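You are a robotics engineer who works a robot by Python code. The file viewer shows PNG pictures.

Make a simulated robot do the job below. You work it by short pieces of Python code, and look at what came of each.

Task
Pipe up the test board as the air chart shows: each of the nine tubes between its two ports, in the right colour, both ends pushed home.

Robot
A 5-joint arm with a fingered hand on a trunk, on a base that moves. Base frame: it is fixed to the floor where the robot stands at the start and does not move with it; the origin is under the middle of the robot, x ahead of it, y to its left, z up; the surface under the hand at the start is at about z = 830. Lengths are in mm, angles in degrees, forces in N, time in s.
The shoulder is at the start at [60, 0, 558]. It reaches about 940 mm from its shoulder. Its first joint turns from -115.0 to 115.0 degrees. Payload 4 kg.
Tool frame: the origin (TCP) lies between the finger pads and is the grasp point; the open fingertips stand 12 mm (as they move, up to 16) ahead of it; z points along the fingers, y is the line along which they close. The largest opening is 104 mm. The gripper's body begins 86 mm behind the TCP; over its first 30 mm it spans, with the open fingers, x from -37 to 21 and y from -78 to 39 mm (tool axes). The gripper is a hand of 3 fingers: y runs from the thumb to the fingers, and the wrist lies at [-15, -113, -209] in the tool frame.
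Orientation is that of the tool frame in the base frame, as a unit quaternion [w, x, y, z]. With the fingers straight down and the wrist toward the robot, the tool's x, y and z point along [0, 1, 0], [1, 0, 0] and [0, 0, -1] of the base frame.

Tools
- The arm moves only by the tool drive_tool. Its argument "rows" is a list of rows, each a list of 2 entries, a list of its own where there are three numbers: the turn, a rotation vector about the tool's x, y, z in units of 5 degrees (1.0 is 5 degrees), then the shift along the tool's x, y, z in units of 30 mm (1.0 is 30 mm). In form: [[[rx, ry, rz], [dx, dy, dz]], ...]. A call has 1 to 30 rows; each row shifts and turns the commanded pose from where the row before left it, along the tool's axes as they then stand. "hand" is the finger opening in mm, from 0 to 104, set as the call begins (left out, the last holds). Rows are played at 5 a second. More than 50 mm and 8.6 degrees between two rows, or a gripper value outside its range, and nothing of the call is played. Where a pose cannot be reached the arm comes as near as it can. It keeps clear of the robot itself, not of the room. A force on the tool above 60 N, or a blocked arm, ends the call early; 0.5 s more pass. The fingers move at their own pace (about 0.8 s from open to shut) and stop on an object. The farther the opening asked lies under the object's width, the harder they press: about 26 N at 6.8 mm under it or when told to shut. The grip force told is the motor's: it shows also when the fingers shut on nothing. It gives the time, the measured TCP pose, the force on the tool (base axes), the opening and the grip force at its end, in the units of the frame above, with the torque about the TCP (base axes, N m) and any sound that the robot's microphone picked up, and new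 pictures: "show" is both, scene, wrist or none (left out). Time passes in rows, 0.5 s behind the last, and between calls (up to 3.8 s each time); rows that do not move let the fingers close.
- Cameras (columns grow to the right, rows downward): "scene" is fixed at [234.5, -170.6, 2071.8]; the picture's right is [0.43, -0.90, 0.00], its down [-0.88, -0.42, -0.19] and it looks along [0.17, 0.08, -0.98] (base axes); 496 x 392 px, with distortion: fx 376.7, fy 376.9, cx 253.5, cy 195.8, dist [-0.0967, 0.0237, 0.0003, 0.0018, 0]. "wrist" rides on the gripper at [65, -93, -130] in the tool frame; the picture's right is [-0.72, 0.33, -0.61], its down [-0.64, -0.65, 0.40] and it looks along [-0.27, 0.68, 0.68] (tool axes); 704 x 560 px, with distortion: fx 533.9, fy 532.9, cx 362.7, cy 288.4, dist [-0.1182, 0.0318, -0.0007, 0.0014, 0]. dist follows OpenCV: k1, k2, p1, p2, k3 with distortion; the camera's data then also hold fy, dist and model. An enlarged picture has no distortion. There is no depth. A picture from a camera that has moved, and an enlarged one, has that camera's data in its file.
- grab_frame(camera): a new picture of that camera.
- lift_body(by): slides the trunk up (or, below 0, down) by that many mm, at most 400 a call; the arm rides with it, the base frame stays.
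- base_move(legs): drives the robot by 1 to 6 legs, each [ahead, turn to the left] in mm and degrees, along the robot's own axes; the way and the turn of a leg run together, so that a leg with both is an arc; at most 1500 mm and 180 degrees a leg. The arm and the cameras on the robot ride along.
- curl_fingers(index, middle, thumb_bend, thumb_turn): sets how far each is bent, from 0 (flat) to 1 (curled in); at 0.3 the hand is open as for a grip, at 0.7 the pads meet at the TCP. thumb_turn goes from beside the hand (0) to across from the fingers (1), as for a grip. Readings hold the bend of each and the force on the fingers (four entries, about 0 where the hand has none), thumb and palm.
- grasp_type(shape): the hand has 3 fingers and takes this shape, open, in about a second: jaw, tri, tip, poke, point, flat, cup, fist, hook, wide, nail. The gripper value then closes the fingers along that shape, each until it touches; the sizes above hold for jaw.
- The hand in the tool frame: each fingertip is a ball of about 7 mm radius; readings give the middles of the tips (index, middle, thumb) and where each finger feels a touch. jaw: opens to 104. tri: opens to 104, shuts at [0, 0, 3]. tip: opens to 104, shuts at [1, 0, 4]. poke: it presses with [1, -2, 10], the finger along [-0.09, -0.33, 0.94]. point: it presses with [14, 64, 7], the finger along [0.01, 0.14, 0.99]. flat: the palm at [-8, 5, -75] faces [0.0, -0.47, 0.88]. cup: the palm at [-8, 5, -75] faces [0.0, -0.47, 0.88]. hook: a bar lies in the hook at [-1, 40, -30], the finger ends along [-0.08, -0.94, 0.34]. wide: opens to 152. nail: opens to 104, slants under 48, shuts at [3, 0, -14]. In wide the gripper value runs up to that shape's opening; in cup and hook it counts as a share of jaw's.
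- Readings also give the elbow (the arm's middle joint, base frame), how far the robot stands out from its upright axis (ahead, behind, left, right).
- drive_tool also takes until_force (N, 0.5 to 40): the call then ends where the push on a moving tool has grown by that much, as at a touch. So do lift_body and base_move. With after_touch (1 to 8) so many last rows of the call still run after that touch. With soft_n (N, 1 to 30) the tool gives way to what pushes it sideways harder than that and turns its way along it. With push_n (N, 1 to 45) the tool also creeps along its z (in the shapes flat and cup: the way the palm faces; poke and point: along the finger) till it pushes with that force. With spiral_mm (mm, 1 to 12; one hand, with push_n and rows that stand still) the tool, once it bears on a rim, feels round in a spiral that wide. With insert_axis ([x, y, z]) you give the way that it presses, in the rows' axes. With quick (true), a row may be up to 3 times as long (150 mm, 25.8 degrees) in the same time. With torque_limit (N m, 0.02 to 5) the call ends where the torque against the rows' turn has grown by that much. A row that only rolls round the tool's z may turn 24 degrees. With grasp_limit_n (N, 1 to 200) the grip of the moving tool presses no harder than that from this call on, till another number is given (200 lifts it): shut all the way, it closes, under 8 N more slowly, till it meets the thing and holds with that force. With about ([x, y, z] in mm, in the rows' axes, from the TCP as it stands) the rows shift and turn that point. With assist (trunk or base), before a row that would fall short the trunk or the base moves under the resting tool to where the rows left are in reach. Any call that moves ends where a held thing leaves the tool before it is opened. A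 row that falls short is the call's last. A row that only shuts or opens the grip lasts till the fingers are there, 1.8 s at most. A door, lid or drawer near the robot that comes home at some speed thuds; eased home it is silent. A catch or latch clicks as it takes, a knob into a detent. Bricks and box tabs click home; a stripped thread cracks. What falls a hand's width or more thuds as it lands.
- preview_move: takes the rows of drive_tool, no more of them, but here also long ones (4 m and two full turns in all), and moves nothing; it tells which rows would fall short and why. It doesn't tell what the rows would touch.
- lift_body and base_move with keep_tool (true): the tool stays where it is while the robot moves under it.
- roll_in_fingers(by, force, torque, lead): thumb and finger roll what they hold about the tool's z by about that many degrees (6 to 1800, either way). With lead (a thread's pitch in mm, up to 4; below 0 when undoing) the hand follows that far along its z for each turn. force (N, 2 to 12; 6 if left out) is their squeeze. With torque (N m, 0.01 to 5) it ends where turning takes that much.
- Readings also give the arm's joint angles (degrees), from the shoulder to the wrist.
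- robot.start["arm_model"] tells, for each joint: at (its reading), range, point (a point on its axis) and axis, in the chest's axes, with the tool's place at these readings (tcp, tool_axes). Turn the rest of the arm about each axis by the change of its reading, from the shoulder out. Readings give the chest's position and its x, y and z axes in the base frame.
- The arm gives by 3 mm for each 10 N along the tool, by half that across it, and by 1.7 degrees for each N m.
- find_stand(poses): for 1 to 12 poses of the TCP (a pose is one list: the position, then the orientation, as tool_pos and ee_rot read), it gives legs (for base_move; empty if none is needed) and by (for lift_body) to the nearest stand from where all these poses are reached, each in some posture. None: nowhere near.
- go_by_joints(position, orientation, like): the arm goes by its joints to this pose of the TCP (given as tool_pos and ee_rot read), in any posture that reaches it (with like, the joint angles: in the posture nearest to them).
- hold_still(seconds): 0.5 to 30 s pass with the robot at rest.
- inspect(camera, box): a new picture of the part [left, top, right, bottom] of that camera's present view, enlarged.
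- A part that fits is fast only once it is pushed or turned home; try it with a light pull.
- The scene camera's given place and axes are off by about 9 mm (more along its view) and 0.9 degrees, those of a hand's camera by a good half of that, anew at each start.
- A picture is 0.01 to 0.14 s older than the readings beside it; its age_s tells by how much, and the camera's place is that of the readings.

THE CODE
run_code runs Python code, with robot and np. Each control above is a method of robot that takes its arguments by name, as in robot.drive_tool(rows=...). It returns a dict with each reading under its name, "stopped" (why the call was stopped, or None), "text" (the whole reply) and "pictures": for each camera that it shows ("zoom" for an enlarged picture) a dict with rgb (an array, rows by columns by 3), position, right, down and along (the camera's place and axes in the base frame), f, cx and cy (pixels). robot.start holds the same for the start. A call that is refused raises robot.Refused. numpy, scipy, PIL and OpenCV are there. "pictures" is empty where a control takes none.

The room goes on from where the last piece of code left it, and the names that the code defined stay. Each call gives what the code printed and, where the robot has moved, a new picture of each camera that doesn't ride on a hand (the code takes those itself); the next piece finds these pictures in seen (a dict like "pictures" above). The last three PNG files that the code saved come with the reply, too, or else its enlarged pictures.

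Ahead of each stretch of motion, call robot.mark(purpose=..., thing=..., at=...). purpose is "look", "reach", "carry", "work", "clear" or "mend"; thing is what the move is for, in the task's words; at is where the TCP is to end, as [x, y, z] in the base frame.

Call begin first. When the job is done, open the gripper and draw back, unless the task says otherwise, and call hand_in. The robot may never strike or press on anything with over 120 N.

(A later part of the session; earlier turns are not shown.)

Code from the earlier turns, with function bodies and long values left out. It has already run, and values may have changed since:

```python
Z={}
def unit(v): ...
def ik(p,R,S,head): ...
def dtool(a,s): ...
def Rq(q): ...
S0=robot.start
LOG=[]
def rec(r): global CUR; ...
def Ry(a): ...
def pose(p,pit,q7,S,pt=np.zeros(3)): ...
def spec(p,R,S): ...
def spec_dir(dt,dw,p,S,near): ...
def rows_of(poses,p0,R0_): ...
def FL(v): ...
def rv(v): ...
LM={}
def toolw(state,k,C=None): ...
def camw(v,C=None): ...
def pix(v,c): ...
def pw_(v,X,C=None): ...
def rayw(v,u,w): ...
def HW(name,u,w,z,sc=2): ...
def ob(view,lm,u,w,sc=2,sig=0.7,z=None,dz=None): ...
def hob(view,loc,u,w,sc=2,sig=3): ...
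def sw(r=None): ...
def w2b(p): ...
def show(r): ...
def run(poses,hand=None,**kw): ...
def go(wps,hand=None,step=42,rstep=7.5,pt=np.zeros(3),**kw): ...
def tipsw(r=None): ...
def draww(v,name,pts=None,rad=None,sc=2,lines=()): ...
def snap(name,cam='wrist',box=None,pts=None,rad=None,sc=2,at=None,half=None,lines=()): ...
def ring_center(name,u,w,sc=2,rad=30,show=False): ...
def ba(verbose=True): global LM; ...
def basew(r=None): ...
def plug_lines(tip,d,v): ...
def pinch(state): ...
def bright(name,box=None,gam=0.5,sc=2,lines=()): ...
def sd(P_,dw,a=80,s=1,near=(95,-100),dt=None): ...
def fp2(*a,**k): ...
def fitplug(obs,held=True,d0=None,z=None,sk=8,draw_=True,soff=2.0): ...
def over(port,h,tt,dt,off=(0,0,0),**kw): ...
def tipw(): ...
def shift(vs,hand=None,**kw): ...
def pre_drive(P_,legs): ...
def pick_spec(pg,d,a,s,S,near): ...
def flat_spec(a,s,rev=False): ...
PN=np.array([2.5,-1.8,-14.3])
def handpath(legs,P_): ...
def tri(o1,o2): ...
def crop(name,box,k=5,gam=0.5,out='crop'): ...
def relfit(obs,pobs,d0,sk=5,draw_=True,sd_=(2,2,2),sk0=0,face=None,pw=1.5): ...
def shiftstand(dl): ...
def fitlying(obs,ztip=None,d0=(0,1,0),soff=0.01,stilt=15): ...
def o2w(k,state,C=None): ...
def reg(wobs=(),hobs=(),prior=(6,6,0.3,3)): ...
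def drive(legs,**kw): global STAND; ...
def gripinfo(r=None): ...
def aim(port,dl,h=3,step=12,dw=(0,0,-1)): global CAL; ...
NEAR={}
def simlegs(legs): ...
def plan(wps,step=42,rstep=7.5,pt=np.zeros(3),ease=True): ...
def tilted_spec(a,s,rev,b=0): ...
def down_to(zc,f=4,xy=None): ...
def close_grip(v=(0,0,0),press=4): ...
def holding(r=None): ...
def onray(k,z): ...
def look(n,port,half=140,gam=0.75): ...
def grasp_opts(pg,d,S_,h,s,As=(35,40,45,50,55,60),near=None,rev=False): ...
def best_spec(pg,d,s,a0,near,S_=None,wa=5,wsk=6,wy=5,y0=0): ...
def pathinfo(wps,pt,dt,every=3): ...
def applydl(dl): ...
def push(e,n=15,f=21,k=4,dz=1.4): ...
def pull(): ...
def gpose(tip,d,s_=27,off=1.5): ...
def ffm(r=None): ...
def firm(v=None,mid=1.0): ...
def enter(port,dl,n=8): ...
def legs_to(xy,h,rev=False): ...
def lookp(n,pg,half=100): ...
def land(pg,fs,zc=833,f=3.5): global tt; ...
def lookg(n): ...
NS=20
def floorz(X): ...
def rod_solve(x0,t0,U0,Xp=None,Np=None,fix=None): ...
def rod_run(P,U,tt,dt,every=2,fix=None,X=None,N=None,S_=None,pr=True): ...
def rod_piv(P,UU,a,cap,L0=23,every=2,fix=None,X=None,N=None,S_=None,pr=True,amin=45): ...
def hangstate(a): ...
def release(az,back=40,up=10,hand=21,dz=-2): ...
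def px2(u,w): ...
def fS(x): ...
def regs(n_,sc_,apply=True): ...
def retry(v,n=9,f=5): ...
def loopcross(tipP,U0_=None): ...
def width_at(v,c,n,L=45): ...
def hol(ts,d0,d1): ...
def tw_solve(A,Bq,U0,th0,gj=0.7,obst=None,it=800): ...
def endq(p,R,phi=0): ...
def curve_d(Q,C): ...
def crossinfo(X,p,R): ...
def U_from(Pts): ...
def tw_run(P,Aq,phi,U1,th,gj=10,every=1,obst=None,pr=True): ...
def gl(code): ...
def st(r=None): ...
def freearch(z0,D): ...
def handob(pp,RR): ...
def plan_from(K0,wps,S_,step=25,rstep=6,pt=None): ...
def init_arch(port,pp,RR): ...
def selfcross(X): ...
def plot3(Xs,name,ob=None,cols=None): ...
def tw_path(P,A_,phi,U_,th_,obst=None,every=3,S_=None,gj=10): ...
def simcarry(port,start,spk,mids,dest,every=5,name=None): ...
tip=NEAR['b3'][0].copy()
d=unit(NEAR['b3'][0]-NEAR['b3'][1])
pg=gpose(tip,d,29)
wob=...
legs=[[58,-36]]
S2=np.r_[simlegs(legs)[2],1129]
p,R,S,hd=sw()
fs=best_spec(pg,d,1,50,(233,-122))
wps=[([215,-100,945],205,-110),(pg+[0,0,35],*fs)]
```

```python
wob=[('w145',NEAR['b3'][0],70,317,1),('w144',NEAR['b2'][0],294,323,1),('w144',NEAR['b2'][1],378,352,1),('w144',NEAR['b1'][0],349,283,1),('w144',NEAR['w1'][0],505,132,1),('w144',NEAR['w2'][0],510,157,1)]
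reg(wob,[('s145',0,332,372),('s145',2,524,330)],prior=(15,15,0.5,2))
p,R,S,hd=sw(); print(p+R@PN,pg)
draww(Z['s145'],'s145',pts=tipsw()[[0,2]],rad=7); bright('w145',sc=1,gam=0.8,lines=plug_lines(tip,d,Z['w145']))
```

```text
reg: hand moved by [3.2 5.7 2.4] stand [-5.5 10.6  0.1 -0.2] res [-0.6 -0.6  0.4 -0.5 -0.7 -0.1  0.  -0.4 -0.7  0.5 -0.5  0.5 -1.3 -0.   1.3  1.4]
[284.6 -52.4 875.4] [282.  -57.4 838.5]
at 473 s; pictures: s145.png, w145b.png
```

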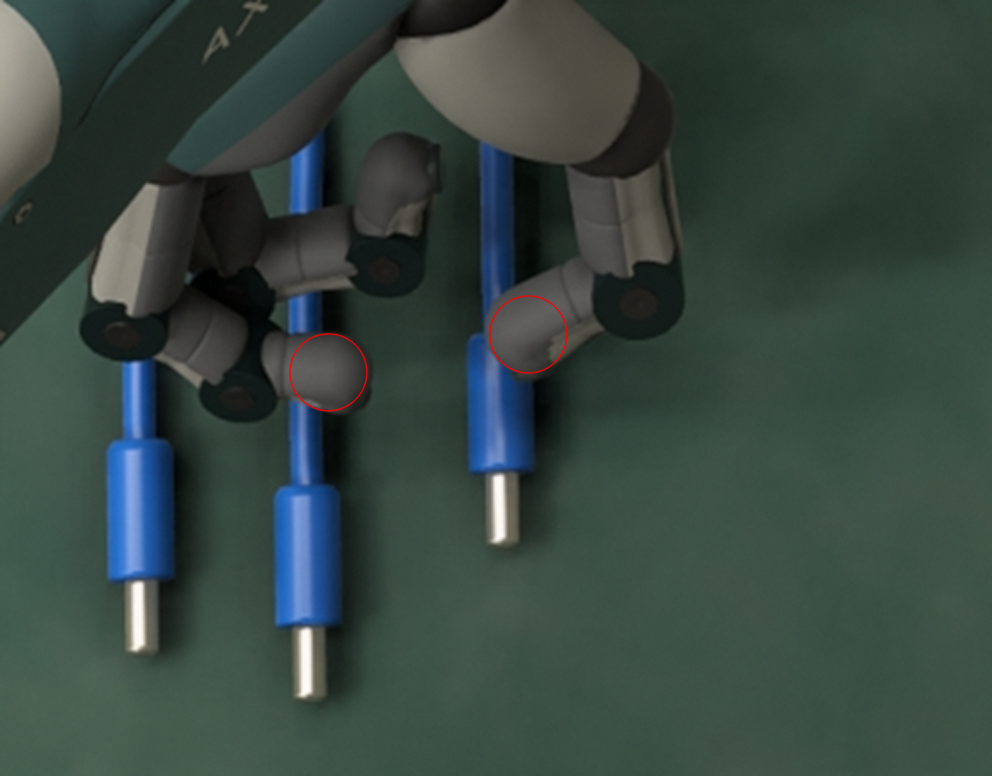

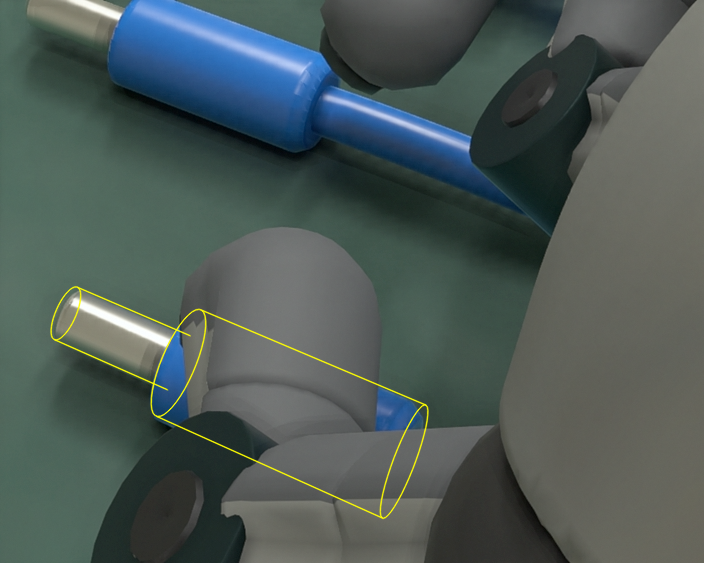

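```python
pg=gpose(tip,d,29.5); fs=best_spec(pg,d,1,50,(233,-122)); tt=PN.copy()
r=go([([pg[0],pg[1]-1,862],*fs),([pg[0],pg[1]-1,848],*fs)],pt=PN,step=14,hand=17)
r=down_to(833,f=3.5,xy=pg+[0,-1,0]); print(tipsw()[[0,2]],sw()[0]+sw()[1]@PN)
lookg(146)
```

```text
spec [ 232.  -120.5] a, skew, y tilt [47.5  7.1 -2.9] q [  75.1   82.5   40.5  109.  -120.5] cam [ 326.7 -136.   973. ] wrist [ 440.2 -142.5  975. ]
t 474.0 stop None | p [275.1 -59.  835.5] spec [ 232.1 -120.5] F [-0.5  0.2  0.6] M [-18.  10. -10.] gap 15.4 grip 0.0 ff [0.0, 0.0, 0.0, 0.0, 0.0, 0.0]
   > joints allow a turn about the tool's z of: [0.0, 0.0]
t 475.3 stop stopped in row 4: the force on the tool changed by as much as was asked; the commanded pose now lies on the row's line, as far along as the tool got | p [273.9 -57.8 831.3] spec [ 232.1 -120.5] F [-0.  -1.1  1.7] M [ 58.   3. -20.] gap 16.9 grip 0.0 ff [0.0, 0.0, 0.0, 0.0, 0.0, 0.0]
   > joints allow a turn about the tool's z of: [0.0, 0.0]
   > stopped in row 4: the force on the tool changed by as much as was asked; the commanded pose now lies on the row's line, as far along as the tool got
[[278.5 -40.8 842.1]
 [283.7 -71.5 844.5]] [281.8 -58.  843.5]
at 476 s; pictures: scene, w146b.png, s146.png
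```

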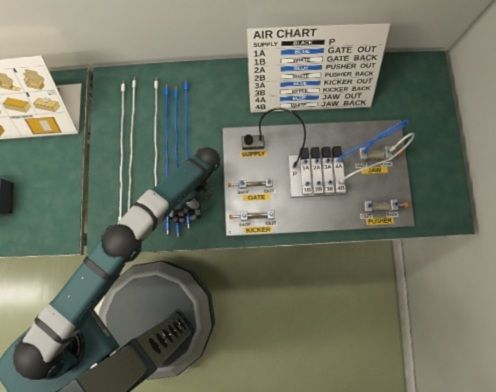

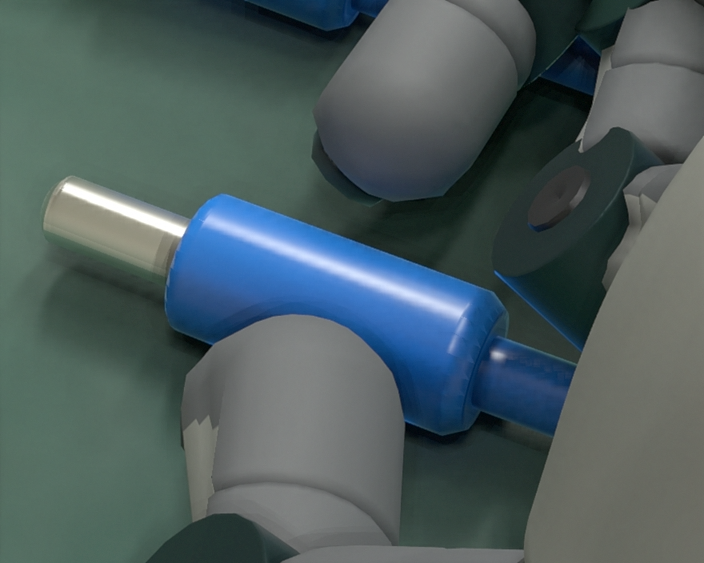

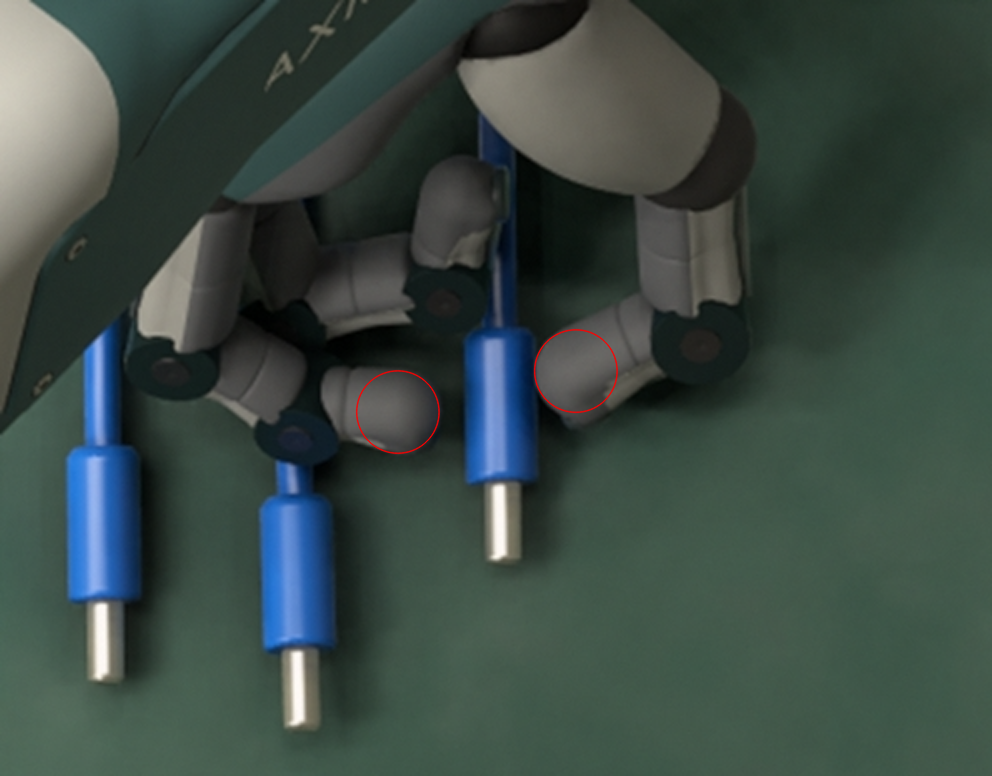

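```python
r=shift([[0,-2,1],[0,-6,1],[0,-9,0.5],[0,-9.5,-1.5],[0,-9.5,-3.5],[0,-9.5,-5.5],[0,-9.5,-7.5],[0,-9.5,-9]],until_force=3.5); print(tipsw()[[0,2]],sw()[0]+sw()[1]@PN)
lookg(147)
```

```text
t 477.4 stop stopped in row 6: the force on the tool changed by as much as was asked; the commanded pose now lies on the row's line, as far along as the tool got | p [273.8 -67.2 831.3] spec [ 232.  -120.5] F [ 0.6 -0.7  2.6] M [ 67.  -2. -30.] gap 17.6 grip 0.0 ff [0.1, 0.0, 0.0, 0.0, 0.0, 0.1]
   > joints allow a turn about the tool's z of: [0.0, 0.0]
   > stopped in row 6: the force on the tool changed by as much as was asked; the commanded pose now lies on the row's line, as far along as the tool got
[[279.1 -49.9 842.6]
 [283.4 -81.1 844.5]] [281.7 -67.5 843.5]
at 478 s; pictures: scene, w147b.png, s147.png
```

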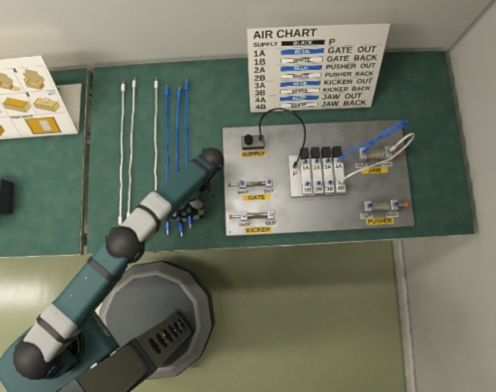

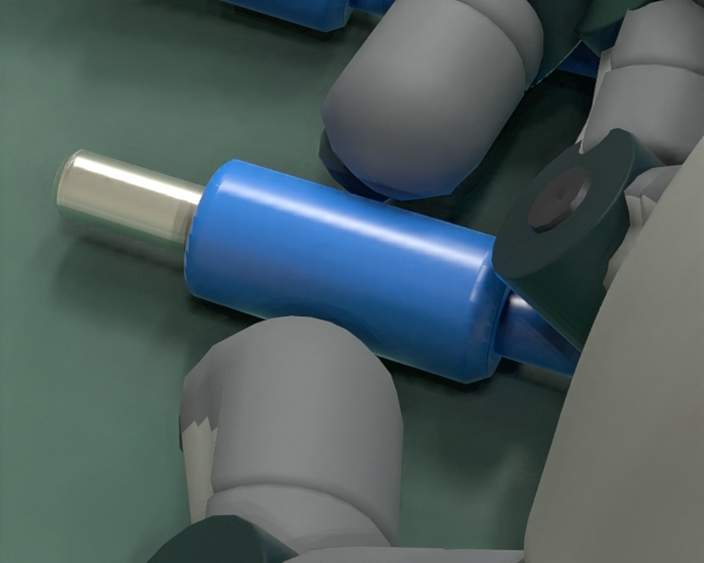

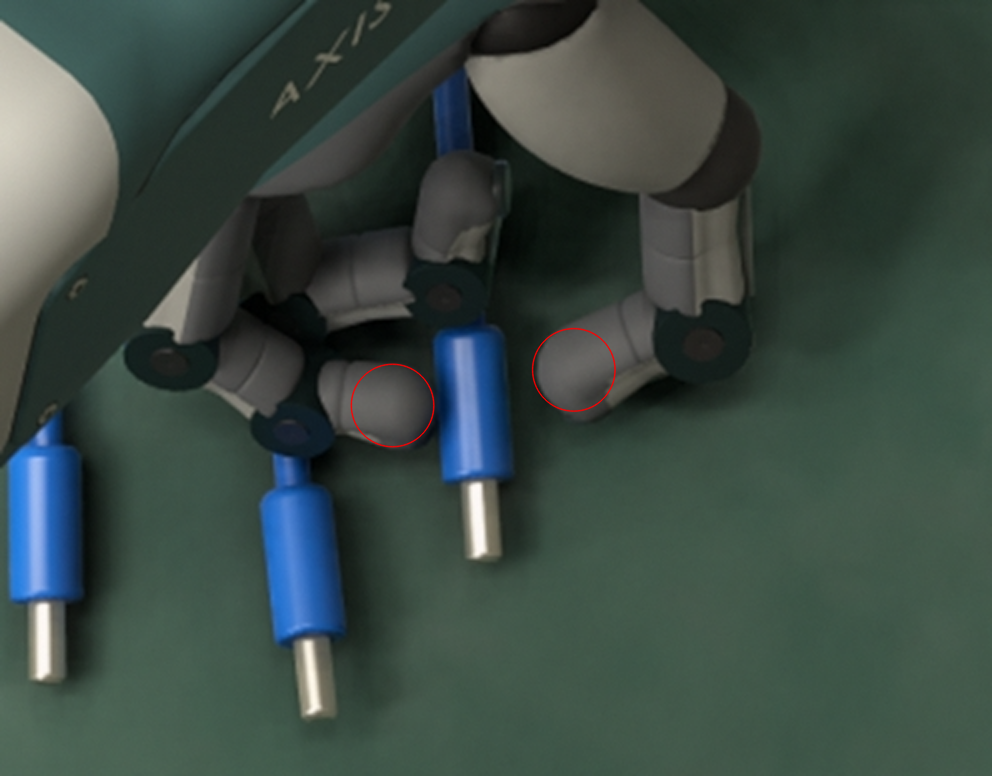

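```python
tip=HW('s147',483,560,837,2); rear=HW('s147',469,325,837,2); d=unit(tip-rear); print(tip,rear,np.degrees(np.arctan2(d[1],d[0])))
NEAR['b2']=(HW('s147',318,716,837,2),HW('s147',295,484,837,2)); print(NEAR['b2'])
pg=gpose(tip,d,29.5); print(pg)
for y0 in (-3,2,5,8): fs=best_spec(pg,d,1,50,(233,-122),wy=1,y0=y0,wa=2)
for i,l in enumerate(LOG):
    if i and l['grip_force']>10 and LOG[i-1]['grip_force']<2:
        print(i,l['clock'],round(LOG[i-1]['tool_pos'][2]+(Rq(LOG[i-1]['ee_rot'])@PN)[2],1),'ytilt %.1f'%np.degrees(np.arcsin(Rq(l['ee_rot'])[2,1])),end=' '); gripinfo(l)
print(CUR['tool_pos'][2]+(Rq(CUR['ee_rot'])@PN)[2])
```

```text
[252.6 -63.8 837. ] [292.9 -62.3 837. ] -177.83409736228148
(array([227.6, -35.4, 837. ]), array([267.2, -32.1, 837. ]))
[282.1 -62.7 838.5]
spec [ 230.4 -122.4] a, skew, y tilt [49.7  5.8 -3.1] q [  75.7   81.2   42.1  107.  -122.4] cam [ 322.1 -141.2  974.4] wrist [ 435.5 -146.4  980.7]
spec [ 233.9 -126.9] a, skew, y tilt [49.4  8.5  1.9] q [  75.7   84.9   36.   112.9 -126.9] cam [ 327.  -150.6  966.9] wrist [ 440.7 -150.9  972.1]
spec [ 235.9 -129.6] a, skew, y tilt [49.3 10.1  4.9] q [  75.7   87.5   31.7  116.7 -129.6] cam [ 329.8 -156.   962. ] wrist [ 443.5 -153.5  966.9]
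spec [ 238.  -132.3] a, skew, y tilt [49.1 11.5  7.8] q [  75.7   90.6   26.4  121.  -132.3] cam [ 332.5 -161.2  956.8] wrist [ 446.  -156.   961.8]
7 32.3 839.2 ytilt -0.3 32.3 gap 5.3 grip 26.8 ff 21.4 22.5 balls 19.7 touch-centre [ 0.2 -0.1  2.6]
32 112.3 856.9 ytilt -0.0 112.3 gap 3.1 grip 25.7 ff 0.0 0.1 balls 8.7
38 121.1 840.9 ytilt -0.3 121.1 gap 9.3 grip 21.5 ff 20.2 20.1 balls 22.0 touch-centre [0.3 0.1 5.8]
49 132.0 836.7 ytilt -0.1 132.0 gap 10.7 grip 20.4 ff 10.7 10.1 balls 21.6 touch-centre [2.  0.6 3. ]
81 197.0 838.6 ytilt 2.9 197.0 gap 7.5 grip 26.4 ff 15.2 15.4 balls 23.3 touch-centre [0.1 0.7 4.3]
90 228.1 862.1 ytilt -18.3 228.1 gap 7.2 grip 12.1 ff 9.4 9.4 balls 21.0 touch-centre [-0.4  1.3 -2.4]
106 266.4 848.7 ytilt 0.4 266.4 gap 6.2 grip 16.9 ff 11.1 12.9 balls 21.4 touch-centre [ 0.1 -0.3  1. ]
129 300.8 849.0 ytilt -1.8 300.8 gap 8.0 grip 12.1 ff 9.1 9.0 balls 23.2 touch-centre [-1.1 -0.   6.6]
136 306.4 847.1 ytilt -1.8 306.4 gap 9.3 grip 25.6 ff 17.4 20.4 balls 21.8 touch-centre [1.5 0.1 4.6]
153 345.9 839.4 ytilt -0.5 345.9 gap 10.4 grip 18.1 ff 1.4 2.0 balls 24.4 touch-centre [-1.5 -2.1  0.6]
172 403.2 918.5 ytilt 5.8 403.2 gap 4.4 grip 26.1 ff 22.4 21.7 balls 20.5 touch-centre [0.8 0.1 2.6]
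185 422.8 848.4 ytilt -0.5 422.8 gap 8.1 grip 26.1 ff 19.6 19.8 balls 21.0 touch-centre [0.7 0.9 2.2]
843.7682379631964
at 478 s; pictures: none, as the robot has not moved
```

```python
fs=best_spec(pg,d,1,49,(233,-122),wy=1,y0=3.5,wa=2)
r=go([([pg[0],pg[1]-3.5,845.5],*fs)],pt=PN,step=10,rstep=4)
r=down_to(833,f=5,xy=pg+[0,-2.5,0]); print(tipsw()[[0,2]],sw()[0]+sw()[1]@PN)
lookg(148)
```

```text
spec [ 235.5 -127.3] a, skew, y tilt [48.4  8.7  3.4] q [  75.7   87.4   31.9  116.3 -127.3] cam [ 329.8 -153.4  964. ] wrist [ 443.5 -153.2  967.1]
WARN reach [274.2 -65.1 833.2] [  76.    87.1   31.2  117.2 -127.3]

Traceback (most recent call last):
  File "code247", line 2, in <module>
    r=go([([pg[0],pg[1]-3.5,845.5],*fs)],pt=PN,step=10,rstep=4)
  File "code17", line 39, in go
    def go(wps,hand=None,step=42,rstep=7.5,pt=np.zeros(3),**kw): return run(plan(wps,step,rstep,pt),hand,**kw)
                                                                            ~~~~^^^^^^^^^^^^^^^^^^^
  File "code83", line 19, in plan
    if b.getvalue(): print(b.getvalue()); raise RuntimeError('path out of reach')
                                          ^^^^^^^^^^^^^^^^^^^^^^^^^^^^^^^^^^^^^^^
RuntimeError: path out of reach
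at 478 s; pictures: none, as the robot has not moved
```

```python
print([(j['range']) for j in robot.start['arm_model']['joints']] if 'joints' in robot.start['arm_model'] else robot.start['arm_model'])
fs=best_spec(pg,d,1,50.5,(233,-122),wy=1,y0=3,wa=1)
r=go([([pg[0],pg[1]-3.5,845],*fs)],pt=PN,step=10,rstep=4)
r=down_to(833,f=5,xy=pg+[0,-2.5,0]); print(tipsw()[[0,2]],sw()[0]+sw()[1]@PN)
lookg(148)
```

```text
{'at': [-71.44, -17.76, 0.0, 43.65, 0.0, 60.0, 5.43], 'range': [[-112.0, 112.0], [-18.0, 155.0], [0.0, 0.0], [2.0, 147.0], [0.0, 0.0], [-115.0, 115.0], [-172.0, 172.0]], 'point': [[60.0, 0.0, -99.9], [60.0, 0.0, 0.1], [50.1, -29.5, 97.0], [38.4, -64.5, 334.7], [43.5, -49.4, 453.1], [77.0, 50.4, 670.0], [99.2, 116.6, 675.1]], 'axis': [[0.0, 0.0001, -1.0], [-0.948, 0.3183, 0.0], [0.0, 0.0, 0.0], [-0.948, 0.3183, 0.0], [0.0, 0.0, 0.0], [-0.948, 0.3183, 0.0], [0.3175, 0.9455, 0.0718]], 'slides': [False, False, False, False, False, False, False], 'tcp': [135.1, 281.1, 653.3], 'tool_axes': [[-0.9459, 0.3105, 0.0945], [0.2446, 0.4909, 0.8362], [0.2132, 0.8141, -0.5402]]}
spec [ 234.  -128.7] a, skew, y tilt [50.3  9.6  2.8] q [  75.7   84.7   36.5  112.8 -128.7] cam [ 326.7 -152.4  965.7] wrist [ 440.2 -150.7  972.7]
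t 479.1 stop None | p [275.4 -63.6 832.1] spec [ 234.1 -128.7] F [ 0.1  1.1 -0.6] M [5. 9. 0.] gap 16.9 grip 0.1 ff [0.0, 0.0, 0.0, 0.0, 0.0, 0.0]
   > joints allow a turn about the tool's z of: [0.0, 0.0]
t 480.6 stop stopped in row 4: the force on the tool changed by as much as was asked; the commanded pose now lies on the row's line, as far along as the tool got | p [275.5 -65.  826.4] spec [ 234.  -128.8] F [0.7 0.2 1.6] M [ 21. -45. -10.] gap 16.9 grip 0.1 ff [0.0, 0.0, 0.0, 0.0, 0.1, 0.0]
   > joints allow a turn about the tool's z of: [0.0, 0.0]
   > stopped in row 4: the force on the tool changed by as much as was asked; the commanded pose now lies on the row's line, as far along as the tool got
[[279.2 -49.7 840.3]
 [285.8 -79.4 838.5]] [282.9 -66.  838.9]
at 481 s; pictures: scene, w148b.png, s148.png
```

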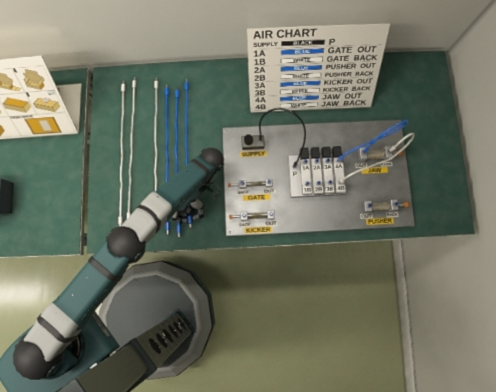

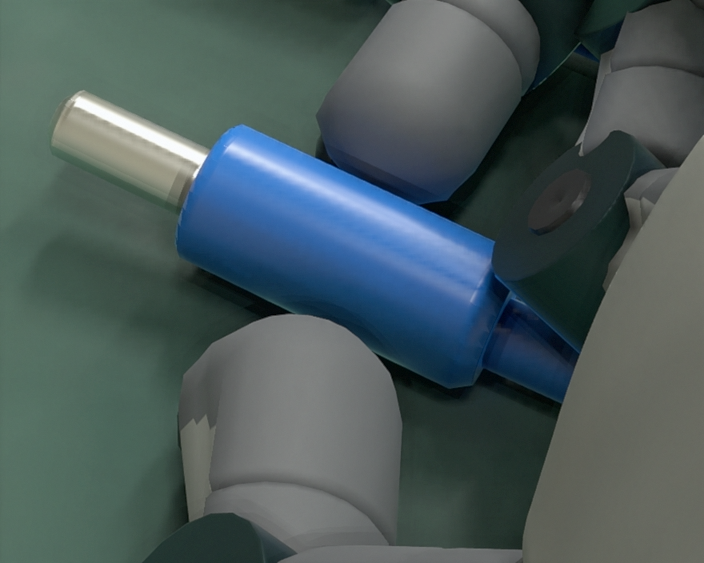

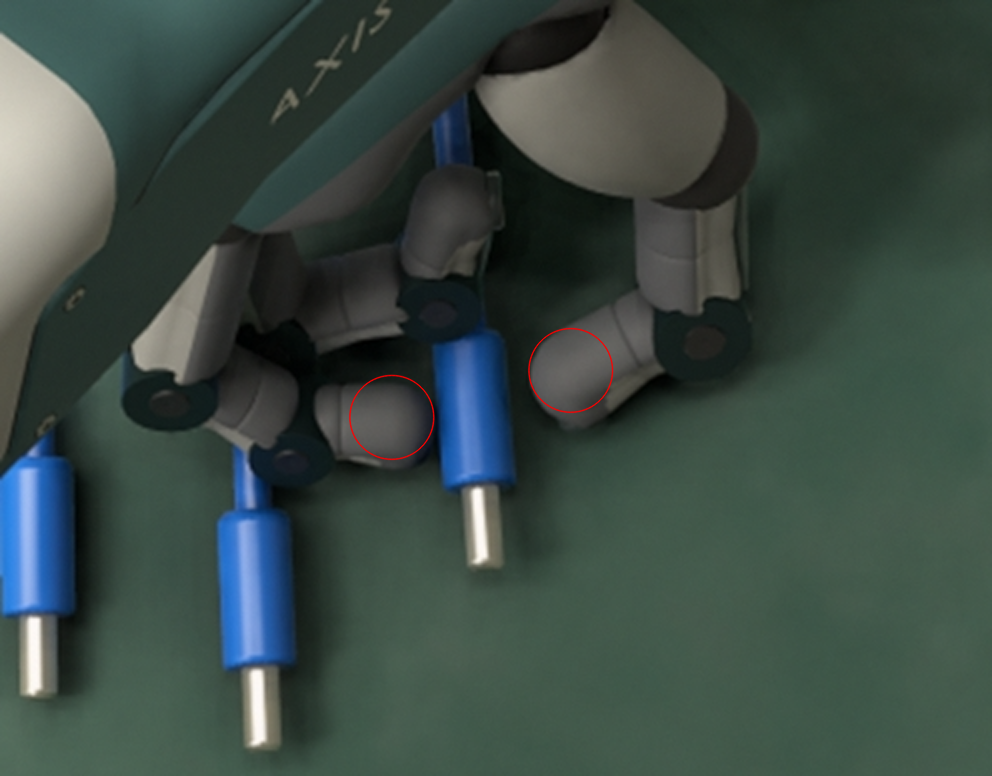

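```python
r=firm([0,0.7,0.4])
lookg(149)
```

```text
t 481.3 stop None | p [274.8 -64.6 826.7] spec [ 233.9 -128.7] F [ 0.2 -0.2  0.8] M [ 18. -10. -10.] gap 10.3 grip 11.4 ff [1.8, 0.0, 0.0, 0.1, 1.4, 0.0]
   > touch: [[2.1, 5.5, -11.9], -, [0.6, -6.5, -14.3]]
   > joints allow a turn about the tool's z of: [0.0, 0.0]
481.3 gap 10.3 grip 11.4 ff 1.8 1.4 balls 23.3 touch-centre [-2.2 -0.3  1.4]
481.8 gap 6.8 grip 11.9 ff 8.7 8.9 balls 22.0 touch-centre [0.  0.2 5. ]
482.4 gap 6.7 grip 11.3 ff 10.0 10.6 balls 22.0 touch-centre [0.9 0.2 4.8]
482.9 gap 6.8 grip 11.6 ff 10.2 10.8 balls 21.8 touch-centre [0.6 0.3 4.8]
483.5 gap 6.8 grip 11.8 ff 10.2 10.7 balls 21.8 touch-centre [0.6 0.  4.3]
484.0 gap 6.8 grip 12.0 ff 10.2 10.7 balls 21.8 touch-centre [0.7 0.1 4. ]
NOT FIRM
at 484 s; pictures: scene, w149b.png, s149.png
```

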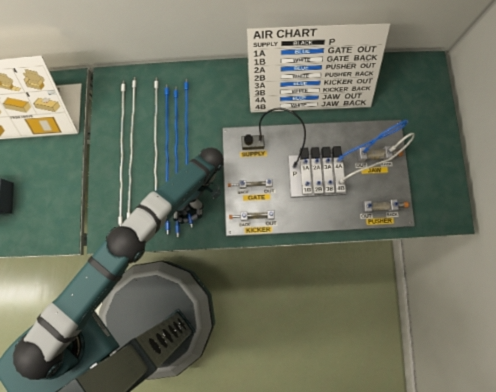

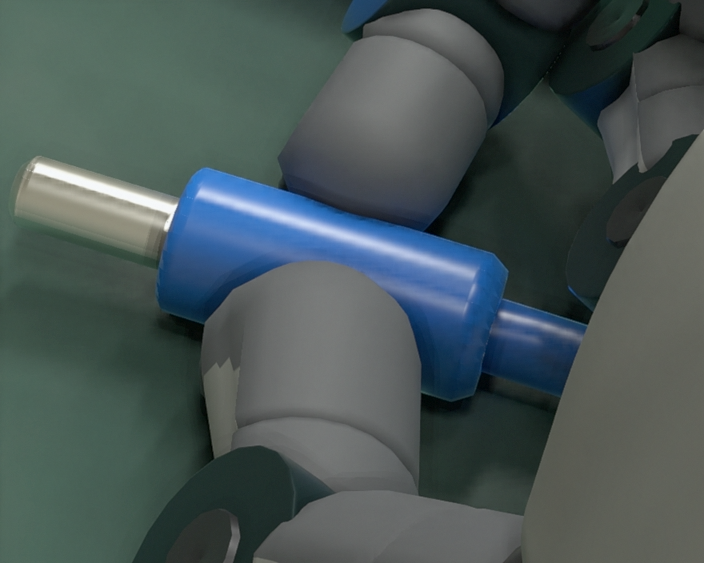

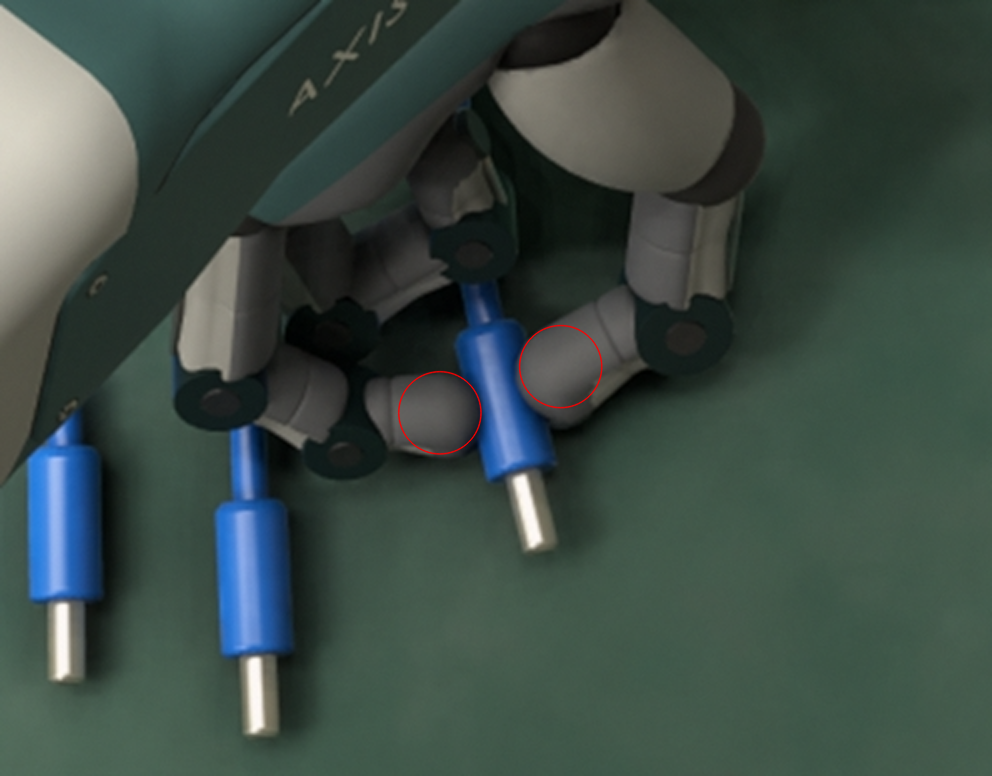

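```python
print(tipsw()[[0,2]])
r=shift([[0,0,0],[0,0.3,-0.8],[0,0.5,-1.6],[0,0.5,-1.6]],hand=15); print(tipsw()[[0,2]])
r=firm()
lookg(150)
```

```text
[[278.  -54.1 839.8]
 [284.9 -74.8 839.6]]
t 485.3 stop None | p [275.1 -63.  825.1] spec [ 234.1 -128.7] F [0.6 0.2 2.1] M [-46. -43.  20.] gap 14.4 grip 0.0 ff [0.1, 0.0, 0.0, 0.0, 1.8, 0.0]
   > touch: [-, -, [-1.3, -17.1, -7.9]]
   > joints allow a turn about the tool's z of: [0.0, 0.0]
[[277.  -48.4 838.7]
 [285.1 -76.7 838.7]]
486.4 gap 6.2 grip 26.5 ff 23.2 25.0 balls 19.5 touch-centre [ 2.2 -0.5  4.5]
487.6 gap 6.0 grip 23.6 ff 23.1 24.8 balls 19.5 touch-centre [ 1.  -0.2  3.9]
at 488 s; pictures: scene, w150b.png, s150.png
```

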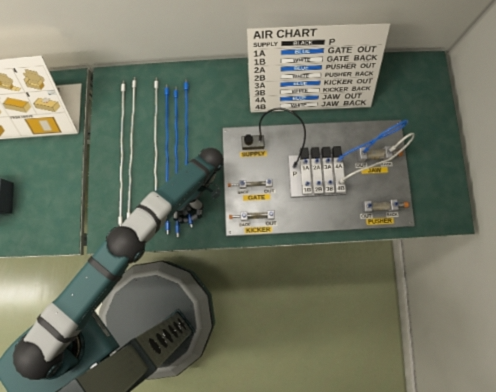

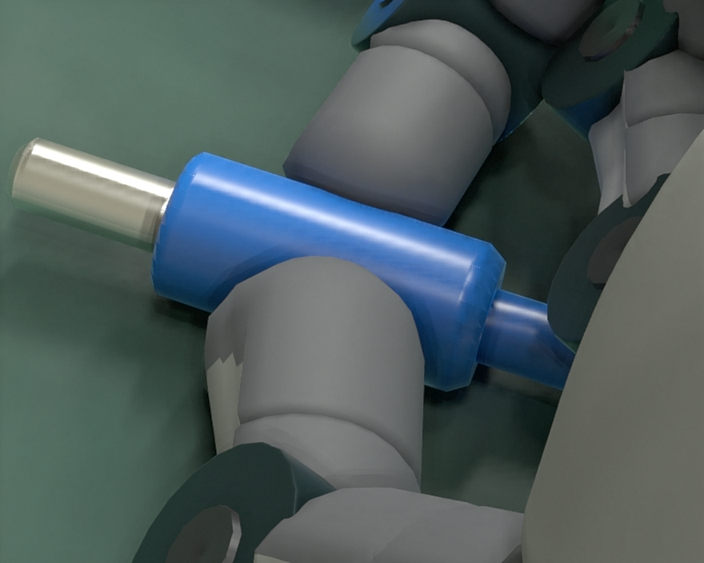

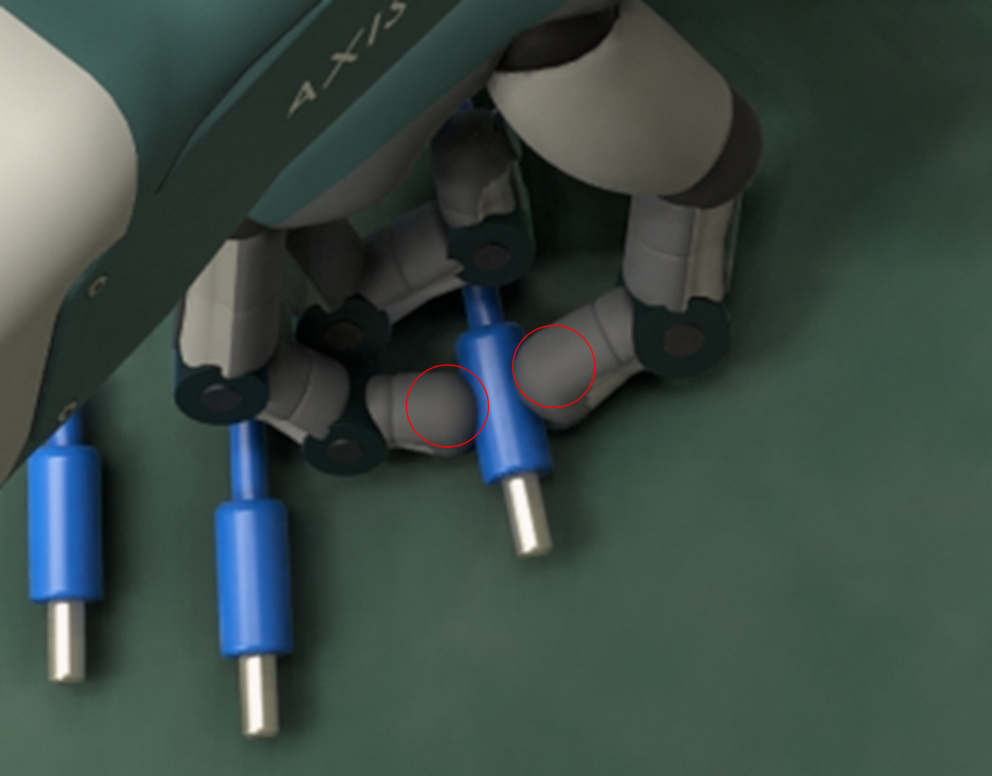

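```python
for i in range(152,168):
    l=LOG[i]; p_,R_,S_,h_=st(l); print(i,l['clock'],np.round(p_+R_@PN),np.round(spec(p_,R_,S_)),'S',np.round(S_),round(h_),'d',np.round(R_@dtool(60,1),2),l['grip_force'])
print([ (k,v['state']['clock']) for k,v in Z.items() if 345<v['state']['clock']<392])
```

```text
152 343.1 [257.  82. 839.] [ 234. -123.] S [-116.  383. 1130.] 67 d [-0.9 -0.2  0.2] 0.0
153 345.9 [257.  82. 839.] [ 234. -123.] S [-116.  383. 1130.] 67 d [-0.9 -0.2  0.2] 18.1
154 346.4 [255.  82. 839.] [ 234. -123.] S [-116.  383. 1130.] 67 d [-0.9 -0.2  0.2] 23.3
155 347.4 [256.  82. 839.] [ 234. -123.] S [-116.  383. 1130.] 67 d [-0.9 -0.2  0.2] 21.9
156 351.1 [ 372.    3. 1110.] [ 127. -168.] S [-116.  383. 1130.] 67 d [-0.2 -1.  -0.1] 20.6
157 355.0 [ 419.  428. 1384.] [ 124. -169.] S [-116.  383. 1130.] 67 d [ 0.5 -0.8 -0.1] 21.2
158 363.3 [ 374. -373. 1383.] [ 124. -169.] S [-159. -441. 1130.] 70 d [ 0.6 -0.8 -0.1] 20.2
159 371.5 [ 392. -554.  963.] [123. -62.] S [-159. -442. 1130.] 70 d [-0.1  0.2 -1. ] 21.6
160 382.0 [ 383. -557.  928.] [103. -73.] S [-159. -442. 1130.] 70 d [ 0.2 -0.1 -1. ] 21.3
161 384.4 [ 385. -556.  925.] [103. -72.] S [-160. -442. 1130.] 70 d [ 0.2 -0.1 -1. ] 21.1
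162 385.9 [ 382. -553.  922.] [102. -72.] S [-160. -442. 1130.] 70 d [ 0.2 -0.1 -1. ] 20.8
163 387.8 [ 382. -553.  922.] [103. -72.] S [-160. -442. 1130.] 70 d [ 0.2 -0.1 -1. ] 21.1
164 389.5 [ 383. -553.  926.] [103. -72.] S [-159. -442. 1130.] 70 d [ 0.2 -0.1 -1. ] 20.6
165 390.9 [ 383. -553.  924.] [103. -72.] S [-160. -442. 1130.] 70 d [ 0.2 -0.1 -1. ] 20.3
166 393.2 [ 379. -553.  923.] [103. -73.] S [-159. -442. 1130.] 70 d [ 0.2 -0.1 -1. ] 20.8
167 396.6 [ 378. -551.  906.] [103. -72.] S [-160. -443. 1131.] 70 d [ 0.2 -0.1 -1. ] 23.9
[('w95', 347.4), ('s95', 347.4), ('s96', 347.4), ('w97', 355.0), ('w98', 363.3), ('s98', 363.3), ('w99', 371.5), ('s99', 371.5), ('s99o', 371.5), ('w100', 371.5), ('s100', 371.5), ('w101', 382.0), ('s101', 382.0), ('w102', 384.4), ('s102', 384.4), ('w103', 384.4), ('w104', 385.9), ('s104', 385.9), ('w105', 385.9), ('w106', 390.9), ('s106', 390.9), ('s107', 390.9)]
at 488 s; pictures: none, as the robot has not moved
```

```python
dt=dtool(50,1); tt=pinch(CUR)+30*dt
p,R,S,hd=sw(); t_=tipw(); print(t_,S,hd)
lift=[(t_+[0,0,40],226,-132),([290,-105,930],180,-150),([345,-150,1040],135,-167),([400,-170,1200],122,-169),([435,-110,1335],122,-169),([465,-10,1385],124,-169)]
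P=plan(lift,pt=tt); UU=np.tile([1.,0,0],(NS+1,1))
U3,X3,N3,a3=rod_piv(P,UU,50,7,L0=30,every=3)
legs=legs_to([-200,-486],68,True); print(legs,simlegs(legs)); print(handpath(legs,P[-1][0])); print(handpath(legs,X3[-1])); print(ik(*P[-1],S,hd))
```

```text
[249.7 -70.8 834.3] [ -71.9  272.4 1129.9] 36.10615181894759
 2 [282. -64. 901.] [ 216. -136.] a 52 M 6.9 My +6.9 end [750.  41. 833.] az 12 el -0 top 906
 5 [296. -76. 927.] [ 196. -144.] a 64 M 7.2 My +6.9 end [751.  41. 834.] az 10 el -0 top 933
 8 [311. -89. 955.] [ 175. -152.] a 74 M 8.2 My +6.8 end [752.  40. 833.] az 8 el -1 top 961
11 [ 325. -102.  991.] [ 154. -160.] a 77 M 9.5 My +6.8 end [748.  40. 833.] az 9 el -8 top 996
14 [ 353. -122. 1056.] [ 134. -167.] a 77 M 10.3 My +4.3 end [733.  38. 833.] az 10 el -20 top 1059
17 [ 392. -137. 1170.] [ 123. -169.] a 77 M 11.8 My +1.3 end [665.  27. 833.] az 15 el -47 top 1171
20 [ 420. -114. 1286.] [ 122. -169.] a 77 M 14.7 My -1.6 end [491.  13. 865.] az 61 el -88 top 1286
23 [ 447.  -32. 1370.] [ 123. -169.] a 77 M 14.7 My -1.5 end [500. 104. 949.] az 69 el -88 top 1370
25 [ 458.   21. 1389.] [ 124. -169.] a 77 M 14.7 My -1.1 end [500. 161. 968.] az 73 el -88 top 1389
[[-387.5, 78.8], [-387.5, -47.0]] (array([-200.6, -485.9]), np.float64(67.9), array([-178. , -430.3]), ('edge gap', 125, 'leg/wall gap', 48))
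[[ 368.6  285.3 1387.8]
 [ 120.1  427.6 1387.8]
 [ 350.6   64.2 1387.8]
 [ 417.  -361.  1387.8]]
[[ 300.6  414.5  967.7]
 [ -14.5  484.2  967.7]
 [ 249.7  169.7  967.7]
 [ 366.7 -224.   967.7]]
(array([  59.2,   -1.2,   93.5,   31.7, -169. ]), np.float64(1.4176662569179253e-15))
at 488 s; pictures: none, as the robot has not moved
```

```python
robot.mark(purpose='carry',thing='blue tube, first plug to port 3A',at=w2b([442,-530,940]))
r=go(lift,pt=tt); gripinfo()
snap('w151',at=sw()[0]+sw()[1]@PN,half=130,sc=None); bright('w151',sc=1,gam=0.7)
```

```text
t 493.3 stop None | p [ 471.4   21.2 1388. ] spec [ 123.8 -169.4] F [ 0.1  0.  -0.2] M [-31.   6.  30.] gap 4.9 grip 21.8 ff [22.1, 0.1, 0.1, 0.1, 21.9, 0.1]
   > touch: [[3.2, 4.1, -11.2], -, [3.8, -5.5, -11.5]]
   > joints allow a turn about the tool's z of: [0.0, 0.0]
493.3 gap 4.9 grip 21.8 ff 22.1 21.9 balls 20.0 touch-centre [0.1 0.2 3.2]
at 493 s; pictures: scene, w151b.png
```

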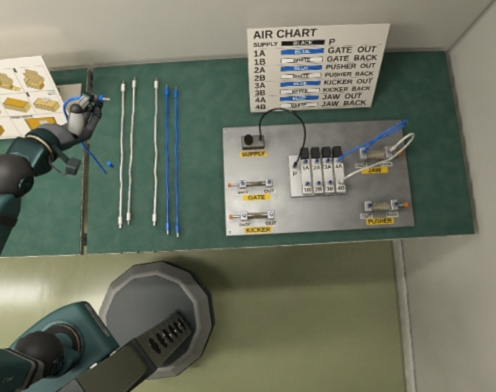

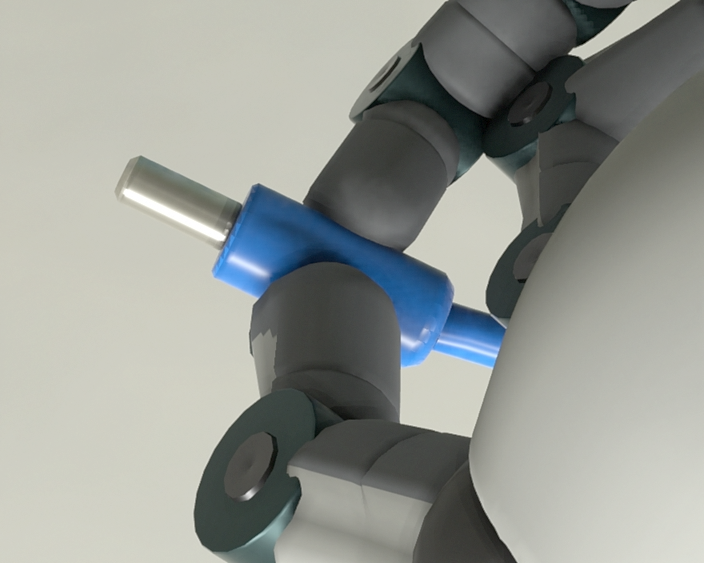

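```python
legs=legs_to([-200,-486],68,True)
r=drive(legs); gripinfo()
p,R,S,hd=sw()
snap('w152',at=p+R@PN,half=130,sc=None); bright('w152',sc=1,gam=0.7)
snap('s152','scene',at=p+R@PN,half=41,pts=np.vstack([tipsw()[[0,2]],tipw()]))
```

```text
plan (array([-200.3, -486.1]), np.float64(68.0), array([-177.8, -430.4]), ('edge gap', 125, 'leg/wall gap', 48))
t 503.5 stop None | p [ 426.4 -357.5 1386.3] spec [ 124.2 -169.4] F [ 0.7 -0.2  0.2] M [-22.   1.  10.] gap 4.8 grip 22.2 ff [21.8, 0.0, 0.0, 0.1, 21.3, 0.1]
   > touch: [[2.0, 3.6, -11.2], -, [2.9, -5.5, -11.9]]
   > cut short: leg 1
(array([-190.8, -485.8]), np.float64(68.0686223586905))
503.5 gap 4.8 grip 22.2 ff 21.8 21.3 balls 18.4 touch-centre [-1.   0.8  2.9]
at 504 s; pictures: scene, w152b.png, s152.png
```

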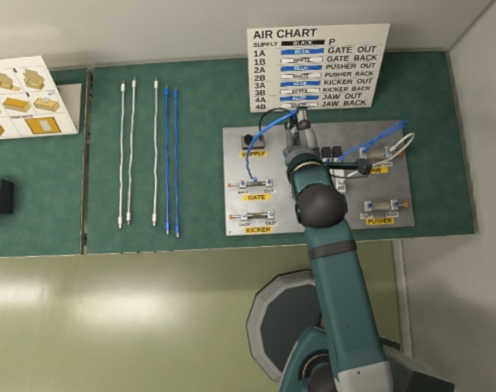

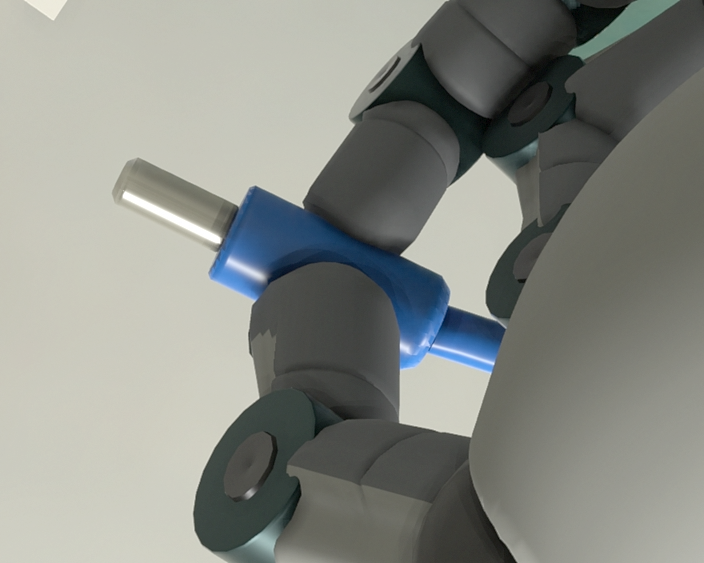

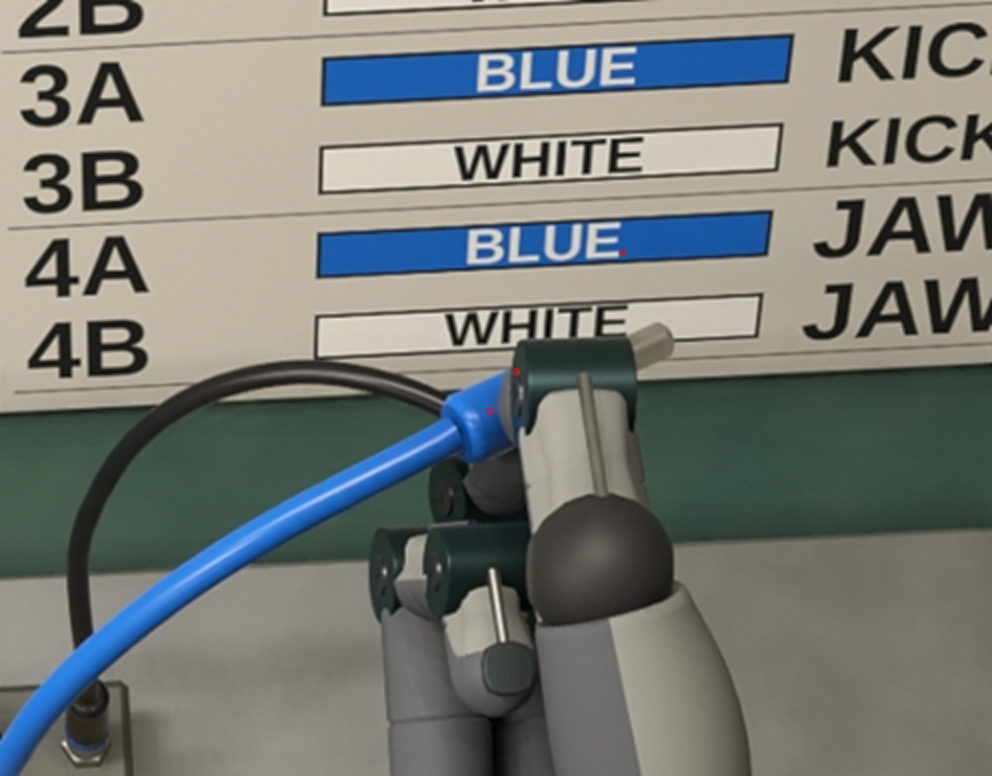

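```python
print(CUR['text'][:300])
applydl([0,-8,0])
p,R,S,hd=sw(); print(S,hd)
A0=68; dt=dtool(A0,1); tt=pinch(CUR)+29*dt
Uh,Xh,Nh=hangstate(A0); print(Xh[-1], pw_(dict(S0['pictures']['scene'],cam='scene'),Xh[-1]))
hv=sd(LM['A3']+[0,0,22],(0,0,-1),dt=dtool(62,1),near=(110,-68)); print(hv)
hvp=pose(hv[0],hv[1],hv[2],S,tt); hvn=hvp[0]+hvp[1]@PN
for lay in ([([495,-250,1320],114,-165),([460,-330,1175],103,-140),([395,-450,1045],104,-105),([400,-505,975],107,-78),(hvn,hv[1],hv[2])],
            [([505,-215,1320],114,-165),([470,-290,1175],103,-140),([400,-430,1050],104,-105),([405,-500,975],107,-78),(hvn,hv[1],hv[2])]):
    P=plan(lay,pt=PN); U3,X3,N3,a3=rod_piv(P,Uh,A0,7,L0=29,every=2); print()
```

```text
clock: 503.5
tool_pos: [554.5, -119.3, 1386.5]
ee_rot: [0.653, -0.575, 0.386, -0.306]
wrist_force: [0.7, 0.2, 0.2]
ft_torque: [-0.02, -0.01, 0.01]
finger_gap: 4.8
grip_force: 22.2
shape: fingers
bend: [0.75, 1.0, 0.5, 1.0]
finger forces: [21.8, 0.0, 0.0, 0.1, 21.3, 0.1]
fingertips: [[3.8, 7.5, -14.3
[-168.4 -438.1 1130.6] 68.0686223586905
[ 347.5 -231.4  965.7] [[238.3 189.3]]
(array([ 442.1, -521.9,  921. ]), np.float64(112.02023445417203), np.float64(-72.2556035166233))
 1 [ 450. -317. 1375.] [ 121. -169.] a 68 M 14.5 My -2.1 end [ 378. -190.  952.] az 120 el -88 top 1374
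 3 [ 492. -257. 1339.] [ 116. -167.] a 68 M 14.6 My -3.5 end [ 412. -135.  917.] az 123 el -88 top 1339
 5 [ 488. -272. 1264.] [ 108. -157.] a 68 M 15.3 My -6.2 end [ 410. -141.  851.] az 121 el -87 top 1267
 7 [ 469. -315. 1197.] [ 104. -145.] a 68 M 11.2 My -5.8 end [ 390. -131.  833.] az 13 el -87 top 1208
 9 [ 444. -362. 1137.] [ 103. -131.] a 68 M 9.2 My -5.6 end [ 390. -131.  832.] az 6 el -77 top 1162
11 [ 413. -410. 1088.] [ 103. -118.] a 68 M 9.1 My -6.1 end [ 390. -130.  832.] az 34 el -68 top 1129
13 [ 397. -451. 1045.] [ 104. -105.] a 68 M 9.6 My -6.5 end [ 390. -129.  833.] az 62 el -62 top 1101
15 [ 397. -479. 1010.] [105. -92.] a 45 M 10.3 My -9.4 end [ 390. -128.  833.] az 50 el -30 top 1054
17 [ 401. -505.  975.] [107. -78.] a 45 M 11.2 My -10.3 end [ 390. -128.  833.] az 64 el -30 top 1031
19 [ 443. -524.  949.] [112. -72.] a 45 M 11.9 My -10.8 end [ 390. -127.  833.] az 84 el -28 top 1014

 1 [ 447. -314. 1381.] [ 122. -169.] a 68 M 14.5 My -1.9 end [ 375. -188.  958.] az 120 el -88 top 1380
 3 [ 488. -247. 1359.] [ 119. -168.] a 68 M 14.5 My -2.8 end [ 405. -127.  937.] az 124 el -88 top 1359
 5 [ 505. -222. 1295.] [ 111. -162.] a 68 M 14.9 My -5.1 end [419. -99. 877.] az 125 el -88 top 1296
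 7 [ 488. -258. 1224.] [ 105. -150.] a 68 M 13.9 My -6.7 end [385. -91. 833.] az 121 el -82 top 1231
 9 [ 466. -303. 1160.] [ 103. -137.] a 68 M 9.7 My -5.5 end [385. -90. 832.] az 15 el -82 top 1179
11 [ 433. -357. 1111.] [ 103. -124.] a 68 M 9.4 My -6.0 end [385. -89. 832.] az 40 el -71 top 1144
13 [ 406. -410. 1069.] [ 104. -111.] a 68 M 10.4 My -6.5 end [385. -88. 833.] az 67 el -60 top 1114
15 [ 402. -450. 1030.] [104. -98.] a 45 M 11.0 My -9.2 end [385. -88. 833.] az 60 el -32 top 1066
17 [ 404. -482.  995.] [106. -85.] a 45 M 13.0 My -10.7 end [384. -88. 833.] az 75 el -29 top 1040
19 [ 430. -518.  956.] [110. -74.] a 45 M 14.2 My -12.4 end [ 381. -108.  833.] az 88 el -25 top 1012
20 [ 443. -524.  949.] [112. -72.] a 45 M 14.4 My -12.7 end [ 381. -114.  833.] az 91 el -24 top 1007
at 504 s; pictures: none, as the robot has not moved
```

```python
snap('s153','scene',box=[210,90,330,200],lines=[Xh])
v_=Z['s98']; l_=v_['state']; print(np.asarray(v_['rgb']).shape)
draww(v_,'s98',sc=2)
```

```text
(388, 496, 3)
at 507 s; pictures: s153.png, s98.png
```

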